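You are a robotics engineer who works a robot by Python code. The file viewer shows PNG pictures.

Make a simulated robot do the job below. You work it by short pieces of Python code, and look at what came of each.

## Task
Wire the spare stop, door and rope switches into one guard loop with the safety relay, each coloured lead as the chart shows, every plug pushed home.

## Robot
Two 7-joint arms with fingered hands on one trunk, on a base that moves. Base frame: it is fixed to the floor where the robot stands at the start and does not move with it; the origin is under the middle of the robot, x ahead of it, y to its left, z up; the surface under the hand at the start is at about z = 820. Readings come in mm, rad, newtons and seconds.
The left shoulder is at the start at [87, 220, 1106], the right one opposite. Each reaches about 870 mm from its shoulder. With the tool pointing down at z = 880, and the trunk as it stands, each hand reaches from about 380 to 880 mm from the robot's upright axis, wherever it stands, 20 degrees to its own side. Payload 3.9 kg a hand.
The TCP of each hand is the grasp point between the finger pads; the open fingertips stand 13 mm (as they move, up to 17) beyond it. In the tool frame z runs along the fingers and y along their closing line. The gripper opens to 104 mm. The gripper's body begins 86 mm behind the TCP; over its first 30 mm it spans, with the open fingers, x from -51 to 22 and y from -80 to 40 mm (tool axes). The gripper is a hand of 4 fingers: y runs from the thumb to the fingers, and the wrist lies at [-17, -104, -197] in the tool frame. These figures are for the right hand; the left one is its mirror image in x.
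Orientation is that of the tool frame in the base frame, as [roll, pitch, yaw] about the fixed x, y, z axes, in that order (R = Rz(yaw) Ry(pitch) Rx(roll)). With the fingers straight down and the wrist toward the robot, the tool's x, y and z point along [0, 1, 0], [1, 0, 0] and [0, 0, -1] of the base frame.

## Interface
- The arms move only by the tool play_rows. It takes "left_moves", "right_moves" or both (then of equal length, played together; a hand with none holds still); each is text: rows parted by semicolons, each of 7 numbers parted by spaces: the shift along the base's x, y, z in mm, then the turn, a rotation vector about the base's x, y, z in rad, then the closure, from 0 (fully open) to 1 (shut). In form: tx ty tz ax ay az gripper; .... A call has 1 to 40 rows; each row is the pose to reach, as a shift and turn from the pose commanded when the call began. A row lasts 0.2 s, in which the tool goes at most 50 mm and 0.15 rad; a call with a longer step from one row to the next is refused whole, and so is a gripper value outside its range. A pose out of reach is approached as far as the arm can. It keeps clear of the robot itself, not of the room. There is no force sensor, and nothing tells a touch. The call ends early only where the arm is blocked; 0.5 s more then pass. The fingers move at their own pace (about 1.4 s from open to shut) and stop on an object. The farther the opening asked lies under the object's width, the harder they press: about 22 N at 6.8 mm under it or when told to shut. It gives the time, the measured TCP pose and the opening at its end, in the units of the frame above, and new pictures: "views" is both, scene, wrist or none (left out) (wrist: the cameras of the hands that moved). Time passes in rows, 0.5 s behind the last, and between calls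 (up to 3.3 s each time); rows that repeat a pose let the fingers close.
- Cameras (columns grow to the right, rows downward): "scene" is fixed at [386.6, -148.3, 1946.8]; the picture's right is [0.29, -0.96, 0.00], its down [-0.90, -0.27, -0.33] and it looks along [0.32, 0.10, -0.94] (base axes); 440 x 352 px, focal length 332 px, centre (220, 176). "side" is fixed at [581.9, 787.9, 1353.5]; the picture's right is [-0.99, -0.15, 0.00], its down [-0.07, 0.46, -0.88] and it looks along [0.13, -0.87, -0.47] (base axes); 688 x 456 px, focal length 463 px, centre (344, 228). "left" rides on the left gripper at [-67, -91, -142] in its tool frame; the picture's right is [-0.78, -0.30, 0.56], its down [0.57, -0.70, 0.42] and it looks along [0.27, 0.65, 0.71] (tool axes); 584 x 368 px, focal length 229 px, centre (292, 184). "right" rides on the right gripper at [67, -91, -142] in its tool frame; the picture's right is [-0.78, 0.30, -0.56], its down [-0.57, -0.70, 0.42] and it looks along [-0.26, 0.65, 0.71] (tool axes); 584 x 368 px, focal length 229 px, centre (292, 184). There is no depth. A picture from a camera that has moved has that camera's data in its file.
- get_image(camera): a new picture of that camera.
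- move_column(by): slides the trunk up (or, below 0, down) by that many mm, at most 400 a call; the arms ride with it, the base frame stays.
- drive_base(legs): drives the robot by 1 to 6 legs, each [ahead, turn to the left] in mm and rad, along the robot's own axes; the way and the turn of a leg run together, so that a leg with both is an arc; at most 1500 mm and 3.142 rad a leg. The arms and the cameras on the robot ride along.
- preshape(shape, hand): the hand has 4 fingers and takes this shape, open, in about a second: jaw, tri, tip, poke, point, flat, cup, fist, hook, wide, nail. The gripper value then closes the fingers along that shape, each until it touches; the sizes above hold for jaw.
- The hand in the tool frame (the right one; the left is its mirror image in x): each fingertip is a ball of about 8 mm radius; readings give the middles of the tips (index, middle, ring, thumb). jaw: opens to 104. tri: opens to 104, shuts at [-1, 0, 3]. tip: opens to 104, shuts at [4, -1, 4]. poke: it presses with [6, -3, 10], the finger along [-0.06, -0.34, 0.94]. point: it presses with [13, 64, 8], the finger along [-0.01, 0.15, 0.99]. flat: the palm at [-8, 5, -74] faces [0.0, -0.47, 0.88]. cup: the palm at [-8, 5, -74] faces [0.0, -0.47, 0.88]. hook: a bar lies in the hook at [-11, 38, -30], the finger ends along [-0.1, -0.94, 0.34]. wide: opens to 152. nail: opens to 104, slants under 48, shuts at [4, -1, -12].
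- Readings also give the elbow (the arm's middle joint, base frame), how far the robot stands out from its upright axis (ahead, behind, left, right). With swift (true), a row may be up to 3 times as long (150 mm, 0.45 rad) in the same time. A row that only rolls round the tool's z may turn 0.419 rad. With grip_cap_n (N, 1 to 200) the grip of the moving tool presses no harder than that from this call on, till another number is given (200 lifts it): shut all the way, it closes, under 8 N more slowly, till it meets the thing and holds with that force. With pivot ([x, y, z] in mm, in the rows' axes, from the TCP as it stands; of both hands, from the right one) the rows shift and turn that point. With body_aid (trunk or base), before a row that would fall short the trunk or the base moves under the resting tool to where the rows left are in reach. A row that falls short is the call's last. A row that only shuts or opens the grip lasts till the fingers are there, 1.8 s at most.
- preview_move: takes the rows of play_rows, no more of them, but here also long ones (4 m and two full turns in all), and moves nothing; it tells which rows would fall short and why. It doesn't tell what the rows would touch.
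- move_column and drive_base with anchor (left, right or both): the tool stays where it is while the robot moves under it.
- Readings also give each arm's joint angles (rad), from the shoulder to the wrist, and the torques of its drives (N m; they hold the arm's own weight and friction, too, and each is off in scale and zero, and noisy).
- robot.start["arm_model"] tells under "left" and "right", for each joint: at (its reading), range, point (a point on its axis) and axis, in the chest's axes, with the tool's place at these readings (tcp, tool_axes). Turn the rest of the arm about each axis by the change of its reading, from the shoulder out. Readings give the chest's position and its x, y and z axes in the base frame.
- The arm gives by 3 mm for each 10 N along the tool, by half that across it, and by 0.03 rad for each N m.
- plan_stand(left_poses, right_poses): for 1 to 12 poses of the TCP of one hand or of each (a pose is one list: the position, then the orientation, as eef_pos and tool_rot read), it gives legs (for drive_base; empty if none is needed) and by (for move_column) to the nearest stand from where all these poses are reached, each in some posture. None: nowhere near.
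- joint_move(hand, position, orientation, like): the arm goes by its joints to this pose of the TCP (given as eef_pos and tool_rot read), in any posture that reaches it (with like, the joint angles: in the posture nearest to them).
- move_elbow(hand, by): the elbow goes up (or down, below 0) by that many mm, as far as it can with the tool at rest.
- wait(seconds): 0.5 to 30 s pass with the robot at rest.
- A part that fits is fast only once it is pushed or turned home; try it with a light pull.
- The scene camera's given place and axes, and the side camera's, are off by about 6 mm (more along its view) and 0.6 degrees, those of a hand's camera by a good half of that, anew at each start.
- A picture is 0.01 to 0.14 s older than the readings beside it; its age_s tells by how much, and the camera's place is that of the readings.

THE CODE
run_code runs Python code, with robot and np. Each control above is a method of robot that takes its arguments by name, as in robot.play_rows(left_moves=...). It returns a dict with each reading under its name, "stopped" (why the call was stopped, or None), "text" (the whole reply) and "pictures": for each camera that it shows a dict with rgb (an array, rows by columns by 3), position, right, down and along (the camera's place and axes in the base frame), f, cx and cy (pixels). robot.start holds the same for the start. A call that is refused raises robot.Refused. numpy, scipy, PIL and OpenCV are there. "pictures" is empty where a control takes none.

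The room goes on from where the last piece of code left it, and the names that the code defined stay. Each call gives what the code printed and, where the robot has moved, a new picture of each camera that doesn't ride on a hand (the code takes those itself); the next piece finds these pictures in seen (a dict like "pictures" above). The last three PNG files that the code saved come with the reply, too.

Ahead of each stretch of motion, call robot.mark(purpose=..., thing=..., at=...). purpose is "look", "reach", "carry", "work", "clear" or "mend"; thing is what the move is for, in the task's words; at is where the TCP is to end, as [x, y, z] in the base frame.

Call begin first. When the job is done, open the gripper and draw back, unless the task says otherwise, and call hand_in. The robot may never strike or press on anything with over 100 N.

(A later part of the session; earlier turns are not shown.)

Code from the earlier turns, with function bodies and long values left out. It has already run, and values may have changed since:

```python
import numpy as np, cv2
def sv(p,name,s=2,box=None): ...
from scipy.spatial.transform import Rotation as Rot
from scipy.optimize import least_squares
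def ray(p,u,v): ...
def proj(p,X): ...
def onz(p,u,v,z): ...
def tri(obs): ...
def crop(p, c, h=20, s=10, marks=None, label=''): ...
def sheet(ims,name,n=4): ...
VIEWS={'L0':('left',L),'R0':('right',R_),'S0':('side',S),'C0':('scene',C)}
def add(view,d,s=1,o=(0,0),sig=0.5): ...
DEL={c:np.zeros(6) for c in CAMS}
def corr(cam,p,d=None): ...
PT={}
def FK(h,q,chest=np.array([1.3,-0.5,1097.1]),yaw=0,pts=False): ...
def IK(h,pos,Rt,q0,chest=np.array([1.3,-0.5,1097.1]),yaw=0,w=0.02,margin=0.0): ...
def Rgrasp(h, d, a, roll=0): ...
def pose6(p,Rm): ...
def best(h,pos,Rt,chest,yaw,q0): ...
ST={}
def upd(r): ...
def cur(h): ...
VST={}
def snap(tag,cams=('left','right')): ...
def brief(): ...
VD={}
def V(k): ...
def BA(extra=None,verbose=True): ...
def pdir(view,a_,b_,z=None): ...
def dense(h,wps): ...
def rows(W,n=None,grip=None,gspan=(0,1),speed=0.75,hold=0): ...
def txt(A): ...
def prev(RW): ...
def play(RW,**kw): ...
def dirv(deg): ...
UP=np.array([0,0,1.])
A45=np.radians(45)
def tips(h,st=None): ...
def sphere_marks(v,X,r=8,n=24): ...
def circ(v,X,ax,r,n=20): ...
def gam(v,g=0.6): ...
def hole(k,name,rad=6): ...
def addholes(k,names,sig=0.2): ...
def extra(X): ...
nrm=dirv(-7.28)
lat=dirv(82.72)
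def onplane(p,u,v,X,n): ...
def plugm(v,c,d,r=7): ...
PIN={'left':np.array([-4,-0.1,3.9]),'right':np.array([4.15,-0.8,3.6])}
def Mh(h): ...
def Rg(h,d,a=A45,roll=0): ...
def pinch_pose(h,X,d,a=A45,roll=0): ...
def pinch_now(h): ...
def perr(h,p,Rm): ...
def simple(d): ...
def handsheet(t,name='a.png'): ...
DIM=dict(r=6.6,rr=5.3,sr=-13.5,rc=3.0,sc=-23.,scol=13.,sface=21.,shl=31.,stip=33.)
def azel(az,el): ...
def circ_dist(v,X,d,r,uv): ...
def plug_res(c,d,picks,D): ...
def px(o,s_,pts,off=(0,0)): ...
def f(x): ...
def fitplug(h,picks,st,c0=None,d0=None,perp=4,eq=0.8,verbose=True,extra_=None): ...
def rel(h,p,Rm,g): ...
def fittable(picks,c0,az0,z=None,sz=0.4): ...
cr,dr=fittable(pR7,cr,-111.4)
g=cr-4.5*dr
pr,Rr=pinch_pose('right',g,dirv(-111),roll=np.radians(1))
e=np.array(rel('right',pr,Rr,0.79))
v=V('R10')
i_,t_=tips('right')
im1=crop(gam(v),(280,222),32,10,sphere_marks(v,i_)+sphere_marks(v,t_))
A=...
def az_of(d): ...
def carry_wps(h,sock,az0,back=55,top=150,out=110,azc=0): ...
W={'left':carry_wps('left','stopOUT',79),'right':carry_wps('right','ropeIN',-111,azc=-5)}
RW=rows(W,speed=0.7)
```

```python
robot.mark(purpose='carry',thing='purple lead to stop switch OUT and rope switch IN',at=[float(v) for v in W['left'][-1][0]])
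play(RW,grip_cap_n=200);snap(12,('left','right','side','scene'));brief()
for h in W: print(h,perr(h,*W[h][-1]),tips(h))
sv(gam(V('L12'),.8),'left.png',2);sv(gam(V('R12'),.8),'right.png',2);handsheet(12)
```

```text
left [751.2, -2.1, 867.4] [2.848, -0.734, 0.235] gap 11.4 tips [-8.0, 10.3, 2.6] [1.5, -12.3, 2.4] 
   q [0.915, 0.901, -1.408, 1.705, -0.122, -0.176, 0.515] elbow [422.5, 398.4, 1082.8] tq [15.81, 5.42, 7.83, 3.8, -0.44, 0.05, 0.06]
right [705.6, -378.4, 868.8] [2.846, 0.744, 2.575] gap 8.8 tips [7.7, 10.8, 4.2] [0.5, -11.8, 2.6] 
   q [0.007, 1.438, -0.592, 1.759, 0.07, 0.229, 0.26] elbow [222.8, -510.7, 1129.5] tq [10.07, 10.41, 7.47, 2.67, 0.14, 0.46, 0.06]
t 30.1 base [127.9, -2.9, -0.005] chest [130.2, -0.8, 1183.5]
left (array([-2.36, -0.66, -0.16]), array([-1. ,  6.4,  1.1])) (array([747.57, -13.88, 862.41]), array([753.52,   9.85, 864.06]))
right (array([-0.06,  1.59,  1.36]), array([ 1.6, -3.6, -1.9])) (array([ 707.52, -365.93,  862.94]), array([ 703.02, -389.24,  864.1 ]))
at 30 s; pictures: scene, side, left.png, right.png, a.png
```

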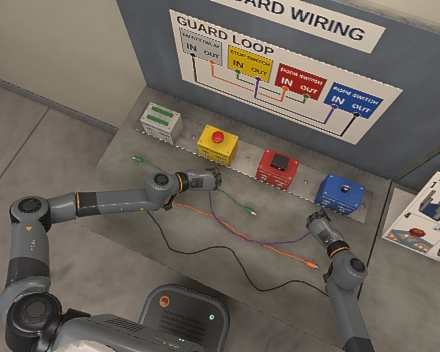

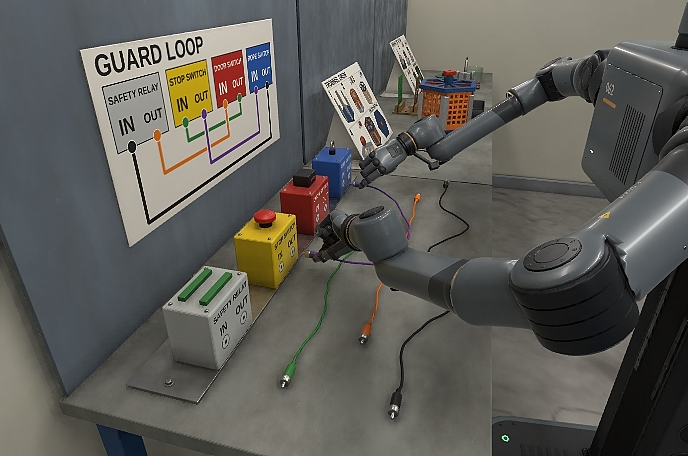

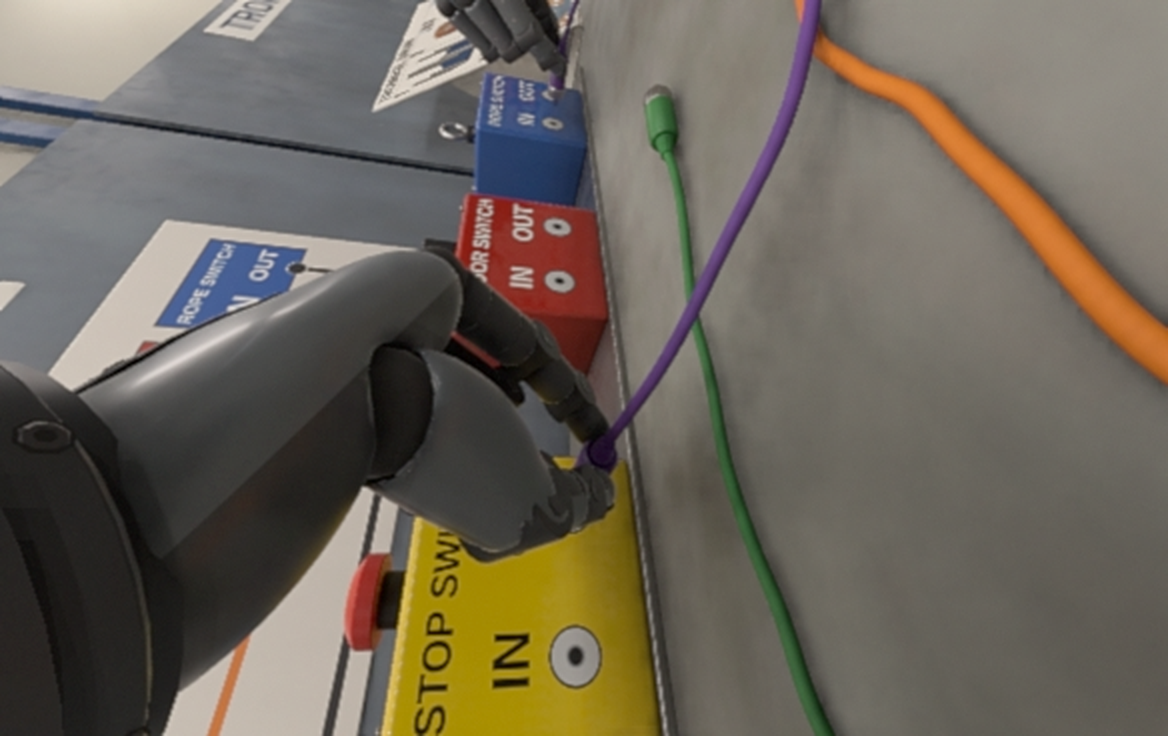

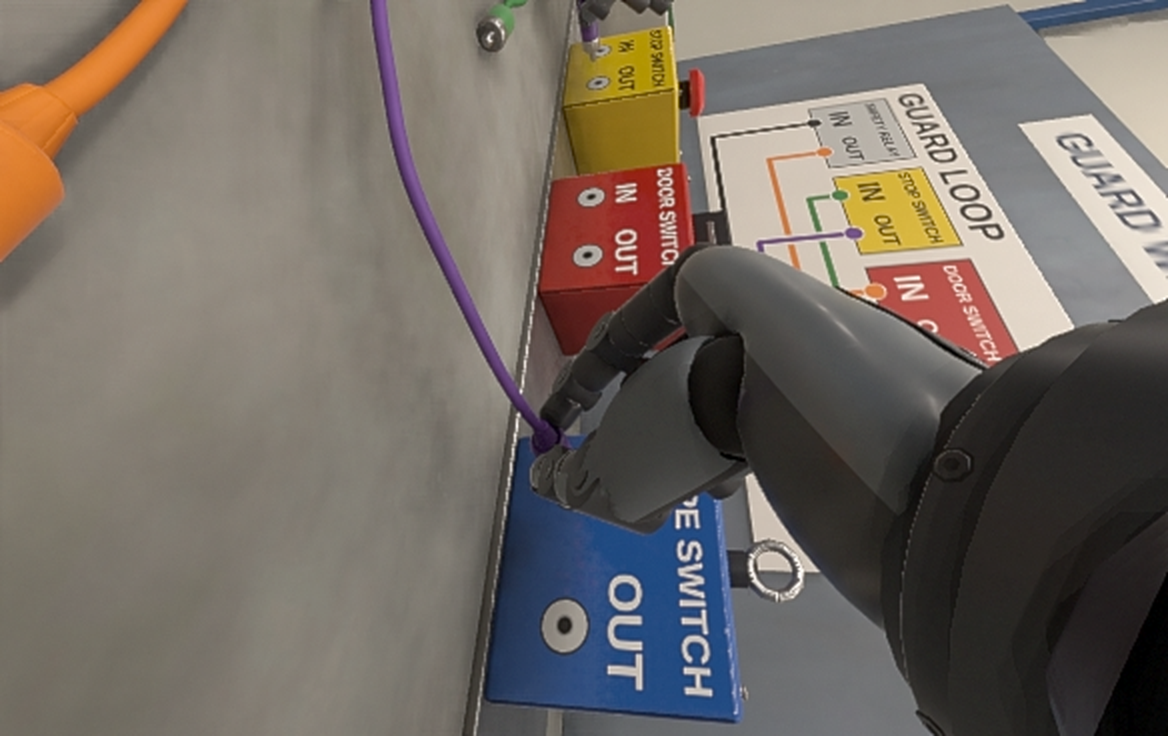

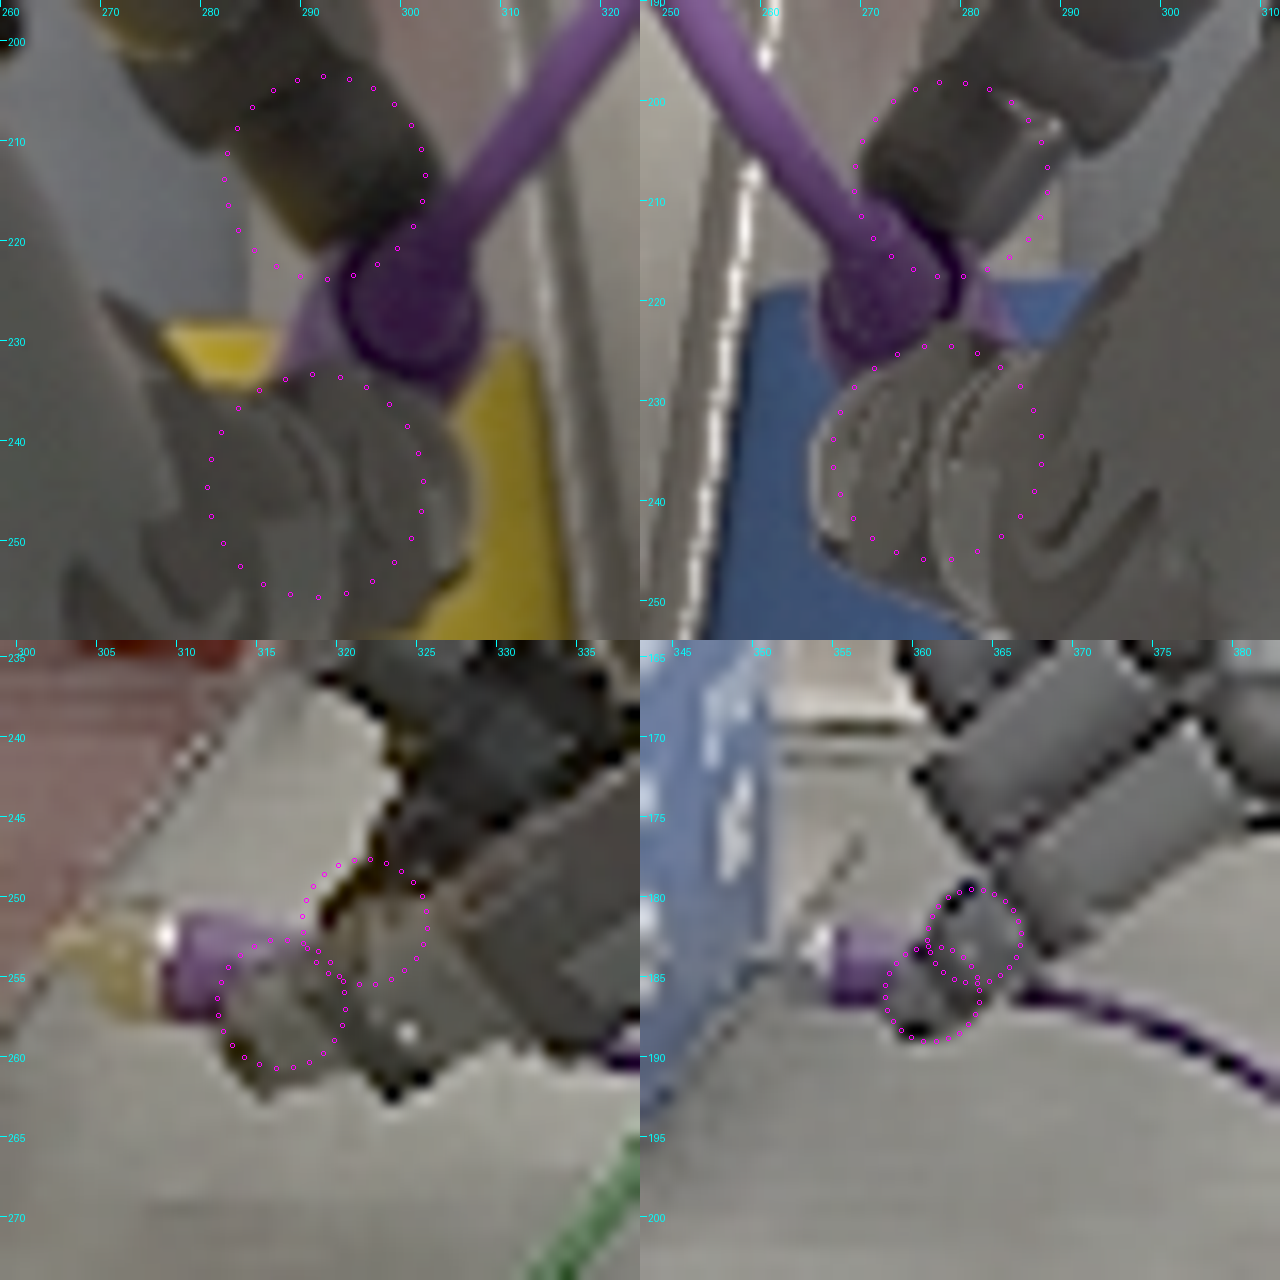

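```python
addholes('L12',['stopIN','doorIN','doorOUT']);addholes('R12',['ropeOUT','doorOUT','doorIN','stopOUT'])
add('R12',dict(c_relIN=(814,123),c_relOUT=(825,152),c_stopIN=(840,195),c_stopOUT=(854,234),c_doorIN=(875,291),cTL=(922,84),cBL=(698,115)),2,sig=0.7)
add('L12',dict(c_ropeOUT=(296,268),cTR=(165,221)),2,sig=0.7)
s=BA(extra)
def prior_plug(h,st=None):
    st=st or ST;p=np.array(st[h+'_eef_pos']);Rm=Rot.from_euler('xyz',st[h+'_tool_rot']).as_matrix()
    d=Rm@Mh(h)@np.array([(1 if h=='left' else -1)*np.cos(A45),0,np.sin(A45)])
    return p+Rm@PIN[h]+5*d-1.5*UP,d
ORG={}
def plugmarks(v,c,d):
    D=DIM;return circ(v,c+D['sr']*d,d,D['rr'],16)+circ(v,c+D['sc']*d,d,D['rc'],8)+circ(v,c+13*d,d,D['r'],12)+[proj(v,c+s_*d) for s_ in(20,D['stip'])]+silm(v,c,d)
def silm(v,c,d):
    w=c-v['position'];n_=np.cross(w,d);n_/=np.linalg.norm(n_)
    return [proj(v,c+s_*d+sg*DIM['r']*n_) for s_ in(-11,-5,1,7,13,20) for sg in(1,-1)]
def plugsheet(h,t,name,cd=None,cams=None,over=False,g=0.55):
    own,oth=('L','R') if h=='left' else ('R','L')
    c,d=cd or prior_plug(h,VST[own+str(t)]);ims=[]
    for j,(k,s0,hh,sc_) in enumerate([(own,-10,16,20),('S',18,16,20),(oth,18,16,20),('C',22,10,32)]):
        kk=k+str(t)
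        if kk not in VIEWS: continue
        v=V(kk);uv=proj(v,c+s0*d)
        if not over: ORG[(h,kk)]=((int(round(uv[0]))-hh,int(round(uv[1]))-hh),sc_,((len(ims)%2)*640,(len(ims)//2)*640))
        ims.append(crop(gam(v,g if j==0 else .75),uv,hh,sc_,plugmarks(v,c,d) if over else None,kk+' '+h))
    sheet(ims,name,2)
def pk(h,k,kind,pts,sg):
    o,s_,off=ORG[(h,k)];return (k,kind,px(o,s_,pts,off),sg)
plugsheet('left',12,'a.png');plugsheet('right',12,'b.png')
```

```text
L12 stopIN [287.97 328.06] pred off [1.31 1.36] 105
L12 doorIN [279.85 140.49] pred off [0.65 0.66] 71
L12 doorOUT [278.7  113.34] pred off [0.55 0.62] 55
R12 ropeOUT [282.24 312.65] pred off [-1.19 -0.06] 95
R12 doorOUT [293.79 127.6 ] pred off [-0.57  0.55] 96
R12 doorIN [295.63  98.44] pred off [-0.53  0.5 ] 83
R12 stopOUT [299.2   41.34] pred off [-0.41  0.68] 30
cost 116.6 389
left [0.49 1.89 1.87 3.01 8.01 0.01] sd [0.55 0.55 0.34 1.47 1.18 1.1 ]
right [ 4.85  2.7  -3.5  -8.46  2.08 -5.04] sd [0.56 0.56 0.43 1.39 1.28 1.15]
side [0.81 2.95 6.88 0.03 2.36 3.92] sd [1.46 1.25 1.15 1.11 1.46 1.7 ]
scene [ -1.59  -1.52   3.33   0.27 -12.34   5.22] sd [2.51 2.62 1.26 2.33 2.18 1.43]
 big ('C0', 'relFL') [ 0.  -1.3]
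 big ('L1', 'relFR') [-3.5  1.4]
relIN [844.12 268.21 859.39] [0.6  0.57 0.53]
relOUT [836.52 208.97 859.48] [0.5  0.51 0.47]
stopIN [816.    50.1  859.42] [0.39 0.37 0.46]
stopOUT [808.55  -9.2  859.4 ] [0.38 0.4  0.49]
doorIN [ 788.24 -168.09  859.28] [0.33 0.43 0.47]
doorOUT [ 780.6  -227.37  859.21] [0.35 0.45 0.47]
ropeIN [ 760.3  -386.24  859.34] [0.45 0.46 0.47]
ropeOUT [ 752.63 -445.47  859.1 ] [0.58 0.49 0.5 ]
at 30 s; pictures: a.png, b.png
```

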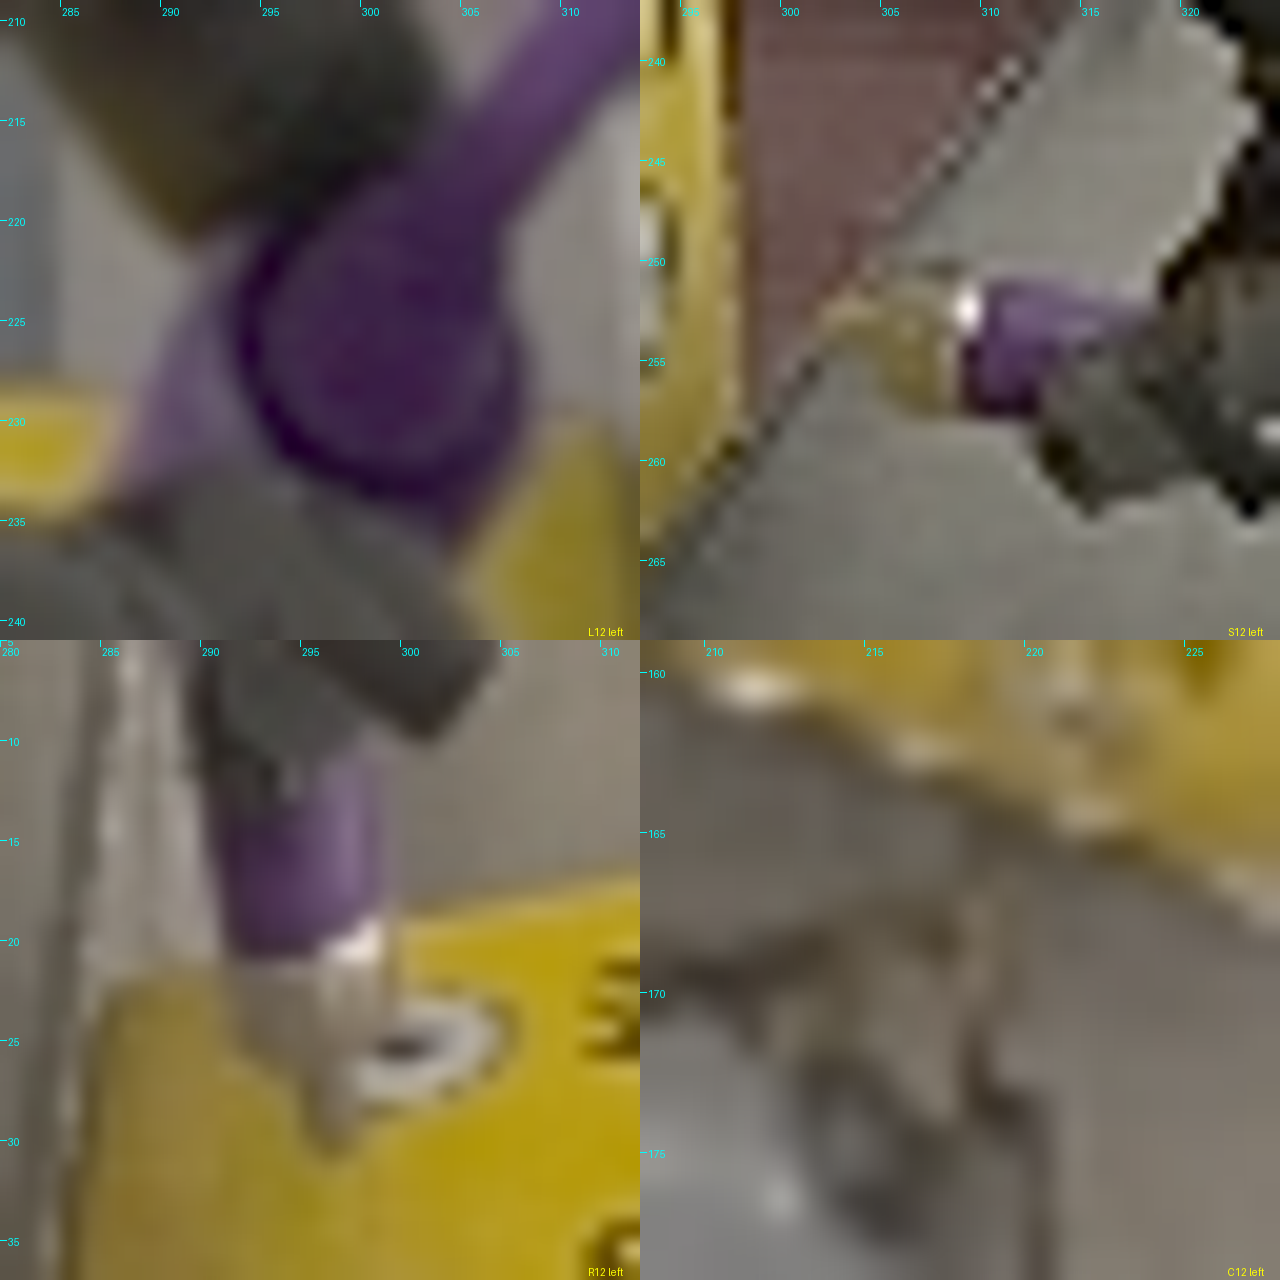

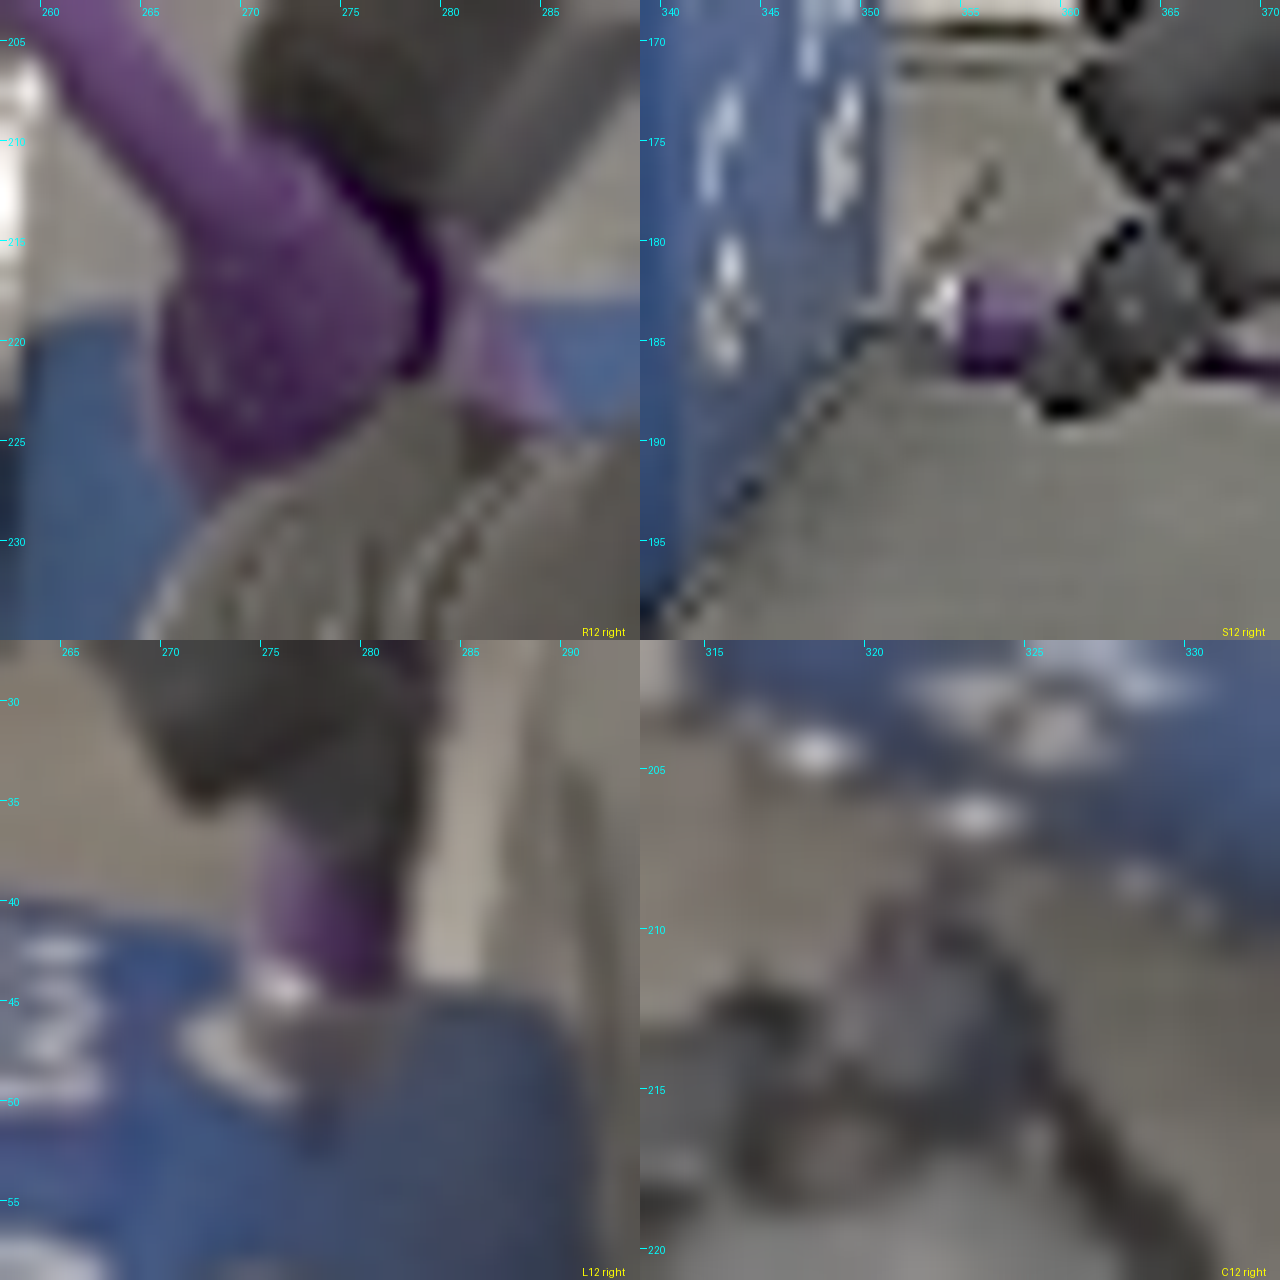

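```python
h='left'
pL=[pk(h,'L12','ring',[(245,345),(275,440),(345,490),(430,497),(500,440),(515,380),(270,245)],.4),pk(h,'L12','sil',[(195,265),(150,360),(110,465),(535,400),(500,485),(460,545)],.35),
pk(h,'S12','sil',[(1000,277),(1100,293),(1000,420),(930,415)],.5),pk(h,'S12','stip',[(828,312)],.6),
pk(h,'R12','sil',[(205,830),(222,950),(238,1030),(382,830),(392,940)],.35),pk(h,'R12','col',[(260,962),(320,958)],.5),pk(h,'R12','stip',[(333,1160)],.35)]
h='right'
pR=[pk(h,'R12','ring',[(432,300),(415,235),(370,185),(415,370),(170,340),(195,420),(250,462)],.4),pk(h,'R12','sil',[(140,350),(165,445),(195,500),(490,270),(530,350),(562,415)],.35),
pk(h,'S12','sil',[(1000,272),(1000,380)],.5),pk(h,'S12','scol',[(960,328)],.6),
pk(h,'L12','sil',[(255,850),(245,960),(420,860),(405,1000)],.35),pk(h,'L12','col',[(300,970),(360,998)],.5),pk(h,'L12','stip',[(318,1158)],.35)]
def sockrel(X,sock):
    e=X-PT[sock];return np.array([e@nrm,e@lat,e[2]])
PL={}
for h,pp,so in[('left',pL,'stopOUT'),('right',pR,'ropeIN')]:
    c,d=fitplug(h,pp,VST['L12'],*prior_plug(h),perp=6,eq=1.5);PL[h]=(c,d)
    print('  tip rel socket (in, left, up)',sockrel(c+DIM['stip']*d,so),'rear',sockrel(c-13*d,so))
plugsheet('left',12,'a.png',PL['left'],over=True);plugsheet('right',12,'b.png',PL['right'],over=True)
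```

```text
left c [758.14  -3.58 858.54] az,el [-10.94  -0.37] +- [1.47 0.65] tip [789.16  -9.58 858.34] +- [0.58 0.96 0.39]
   pinch at s -7.8 off axis [0.05 0.09 4.64] cost 11.2 / 31 perp -3.1 res [-2.  -0.4  0.8  2.2  2.   1.4  0.6  0.9  0.7 -0.9 -3.1 -0.6 -0.4  0.2  0.3  0.1  0.9 -1.   0.3  0.   0.2 -0.3  1.2  0.6  0.4  0.8  0.5  0.1 -0.3
 -0.5 -0.9]
  tip rel socket (in, left, up) [-19.18  -2.83  -1.06] rear [-63.69   0.01  -0.77]
right c [ 712.27 -378.42  860.92] az,el [-7.12 -0.78] +- [1.9  0.93] tip [ 743.63 -382.34  860.49] +- [0.52 1.3  0.59]
   pinch at s -7.1 off axis [ 0.03 -0.04  2.5 ] cost 13.0 / 28 perp 3.8 res [-0.6  0.1  1.9 -0.4  0.1  1.4  2.6 -4.1  0.5  1.6  0.8  0.6  0.4  0.8 -0.4  1.   0.1  1.   0.6 -0.   0.7 -0.2  1.5 -2.3  0.1 -0.1  0.6 -0.8]
  tip rel socket (in, left, up) [-17.04   1.76   1.15] rear [-61.63   1.63   1.76]
at 30 s; pictures: a.png, b.png
```

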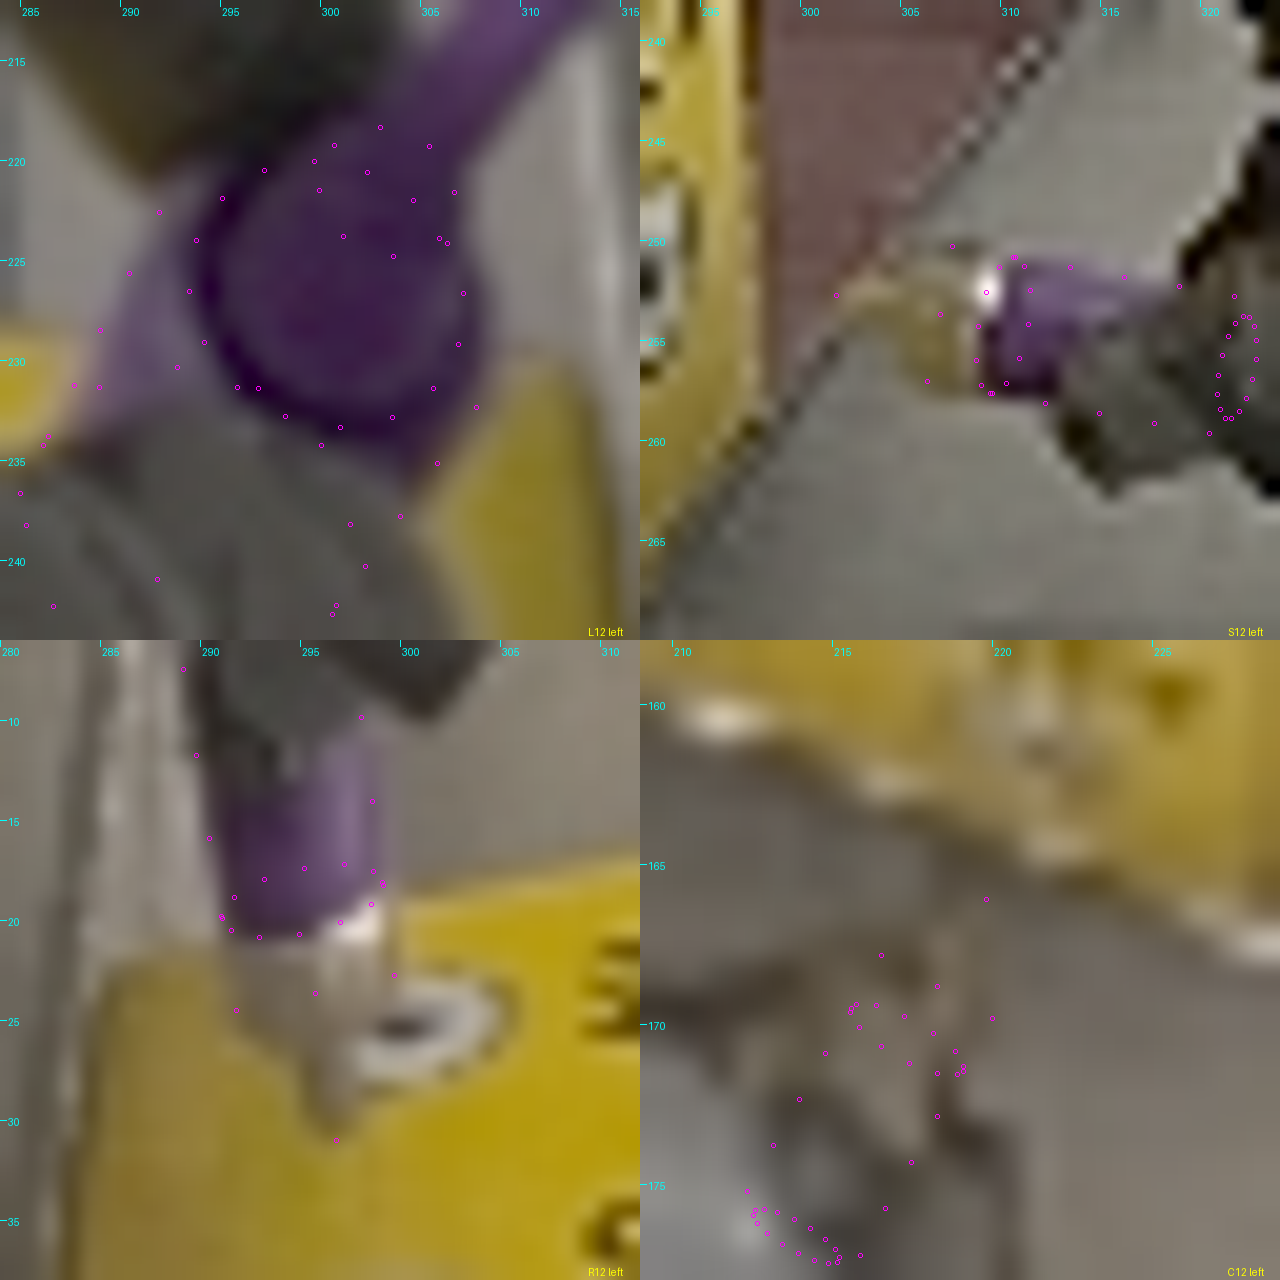

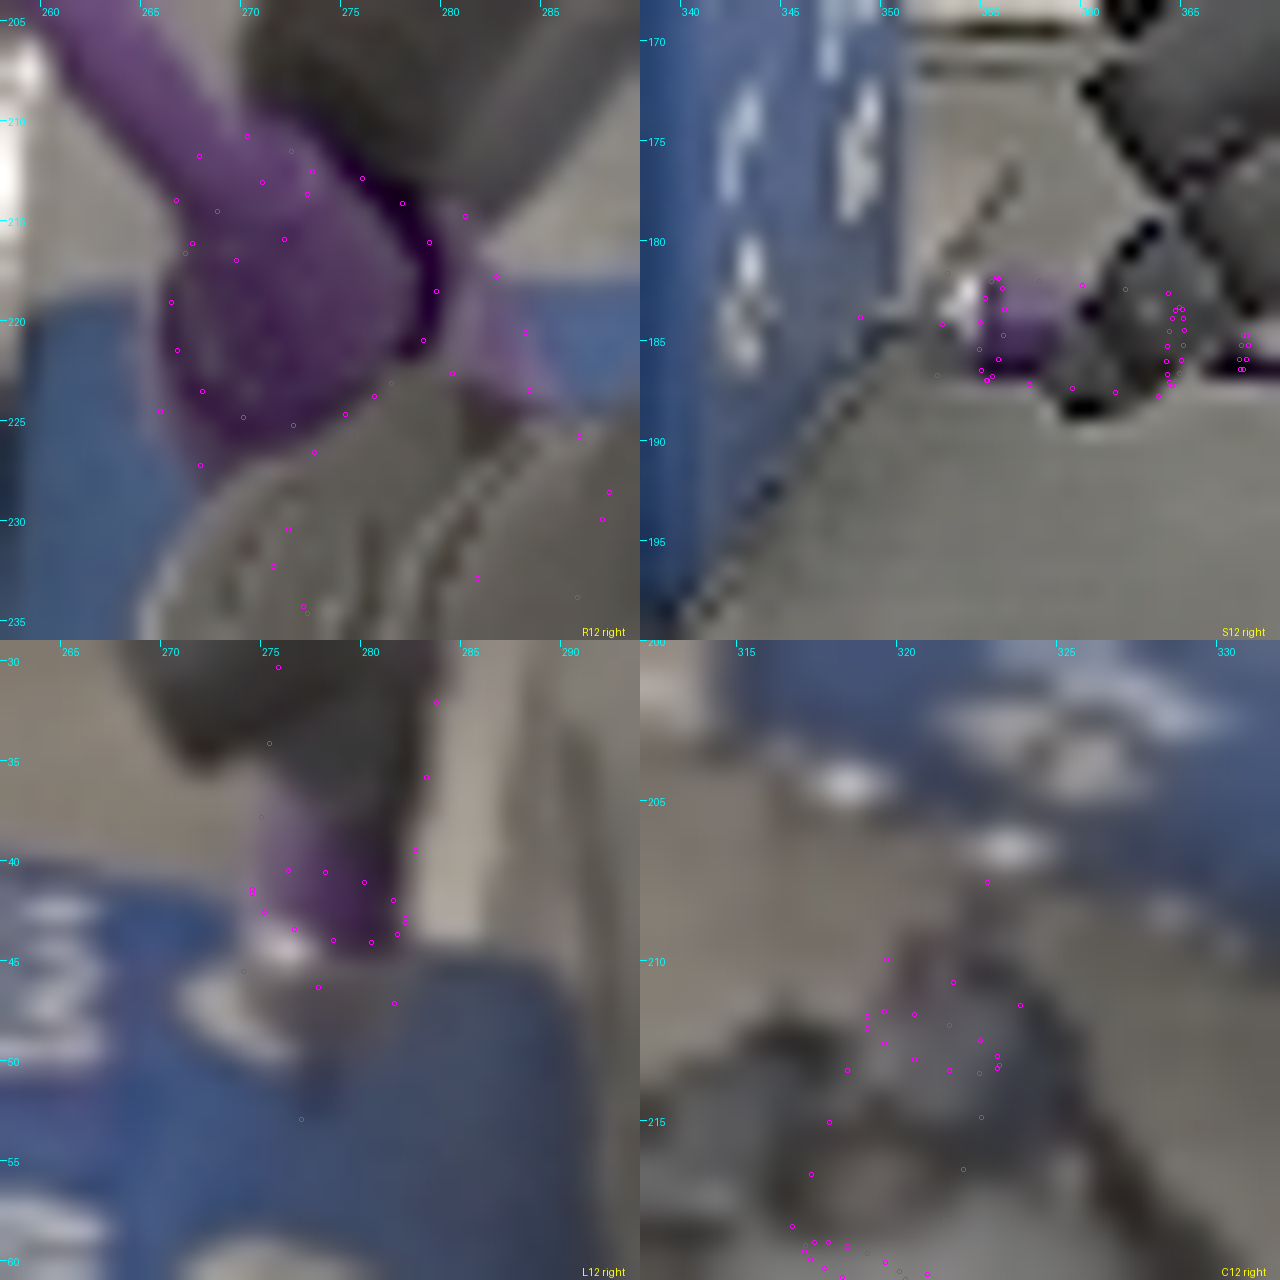

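```python
def camR(v): return np.stack([v['right'],v['down'],v['along']],1)
INH={}
def store(h,k,c,d): v=V(k);INH[h]=(camR(v).T@(c-v['position']),camR(v).T@d)
def recall(h,k): v=V(k);return v['position']+camR(v)@INH[h][0],camR(v)@INH[h][1]
def locate(k,names,quiet=False):
    VD[k]=np.zeros(6);ob=[]
    for n in names:
        try:
            c,q=hole(k,n,4)
        except Exception as e: continue
        off=c-proj(V(k),PT[n])
        if not quiet: print(' ',k,n,off.round(1),round(q),end=';')
        if q>25 and np.linalg.norm(off)<4: ob.append((n,c))
    cam,p=VIEWS[k];sc=np.array([1,1,1,1e-3,1e-3,1e-3])
    def f(x):
        v=corr(cam,p,DEL[cam]+x*sc)
        return np.concatenate([(proj(v,PT[n])-c)/0.25 for n,c in ob]+[x/[.5,.5,.5,1.5,1.5,1.5]])
    x=least_squares(f,np.zeros(6)).x;VD[k]=x*sc
    if not quiet: print(' ->',x.round(1))
def align(h,c,d,sock,depth,turn=1.0):
    p0,R0=cur(h);ax=np.cross(d,nrm);rv=ax/np.linalg.norm(ax)*np.arcsin(np.linalg.norm(ax))*turn
    dRm=Rot.from_rotvec(rv).as_matrix();tip=c+DIM['stip']*d
    return PT[sock]+depth*nrm+dRm@(p0-tip),dRm@R0
cR,dR_=PL['right'];PL['right']=(cR-0.2*UP,azel(np.radians(-7.3),np.radians(-1.6)))
cL,dL_=PL['left'];PL['left']=(cL,azel(np.radians(-10.4),np.radians(-0.4)))
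store('left','L12',*PL['left']);store('right','R12',*PL['right'])
TS={'left':'stopOUT','right':'ropeIN'}
W={h:[align(h,*PL[h],TS[h],-3.5)] for h in TS}
RW=rows(W,n=4)
robot.mark(purpose='carry',thing='purple lead to stop switch OUT and rope switch IN',at=[float(v) for v in W['left'][-1][0]])
play(RW)
VIS={'left':['stopIN','doorIN','doorOUT'],'right':['ropeOUT','doorOUT','doorIN']}
def check(t,hs=('left','right'),sheets=True):
    snap(t,('left','right','side','scene'))
    for h in('left','right'): locate(h[0].upper()+str(t),VIS[h])
    for h in hs:
        c,d=recall(h,h[0].upper()+str(t));PL[h]=(c,d)
        print(h,'tip rel',sockrel(c+DIM['stip']*d,TS[h]),'rear',sockrel(c-13*d,TS[h]),'gap',ST[h+'_finger_gap'],ST[h+'_fingertips'][0],ST[h+'_fingertips'][3],'tq',ST[h+'_joint torques'])
        if sheets:
            plugsheet(h,t,'tmp.png',(c,d));plugsheet(h,t,h+'.png',(c,d),over=True)
check(13)
for h in W: print(h,perr(h,*W[h][-1]))
```

```text
L13 stopIN [-1.1  0.8] 101;  L13 doorIN [-0.6  0.7] 86;  L13 doorOUT [-0.6  0.6] 70; -> [ 0.6 -0.4 -0.1  1.1  0.9 -0.5]
  R13 ropeOUT [1.  1.4] 85;  R13 doorOUT [0.7 0.4] 98;  R13 doorIN [0.7 0.2] 83; -> [-0.6 -0.5  0.7  0.6 -1.1  0.3]
left tip rel [-2.29 -0.95  1.21] rear [-46.89  -0.91   1.27] gap 11.4 [-8.0, 10.3, 2.6] [1.5, -12.3, 2.4] tq [15.91, 4.39, 7.85, 3.24, -0.56, 0.13, 0.08]
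right tip rel [-4.1  -0.79 -0.52] rear [-48.7   -0.74  -0.33] gap 9.1 [7.7, 10.8, 4.2] [-1.2, -11.6, 3.1] tq [10.12, 11.16, 7.49, 2.69, 0.19, 0.54, 0.06]
left (array([ 1.34, -2.36, -0.51]), array([-6.1, -1.4,  0.5]))
right (array([-1.29, -1.95,  0.57]), array([ 1.4,  2.9, -1.4]))
at 32 s; pictures: scene, side, left.png, tmp.png, right.png
```

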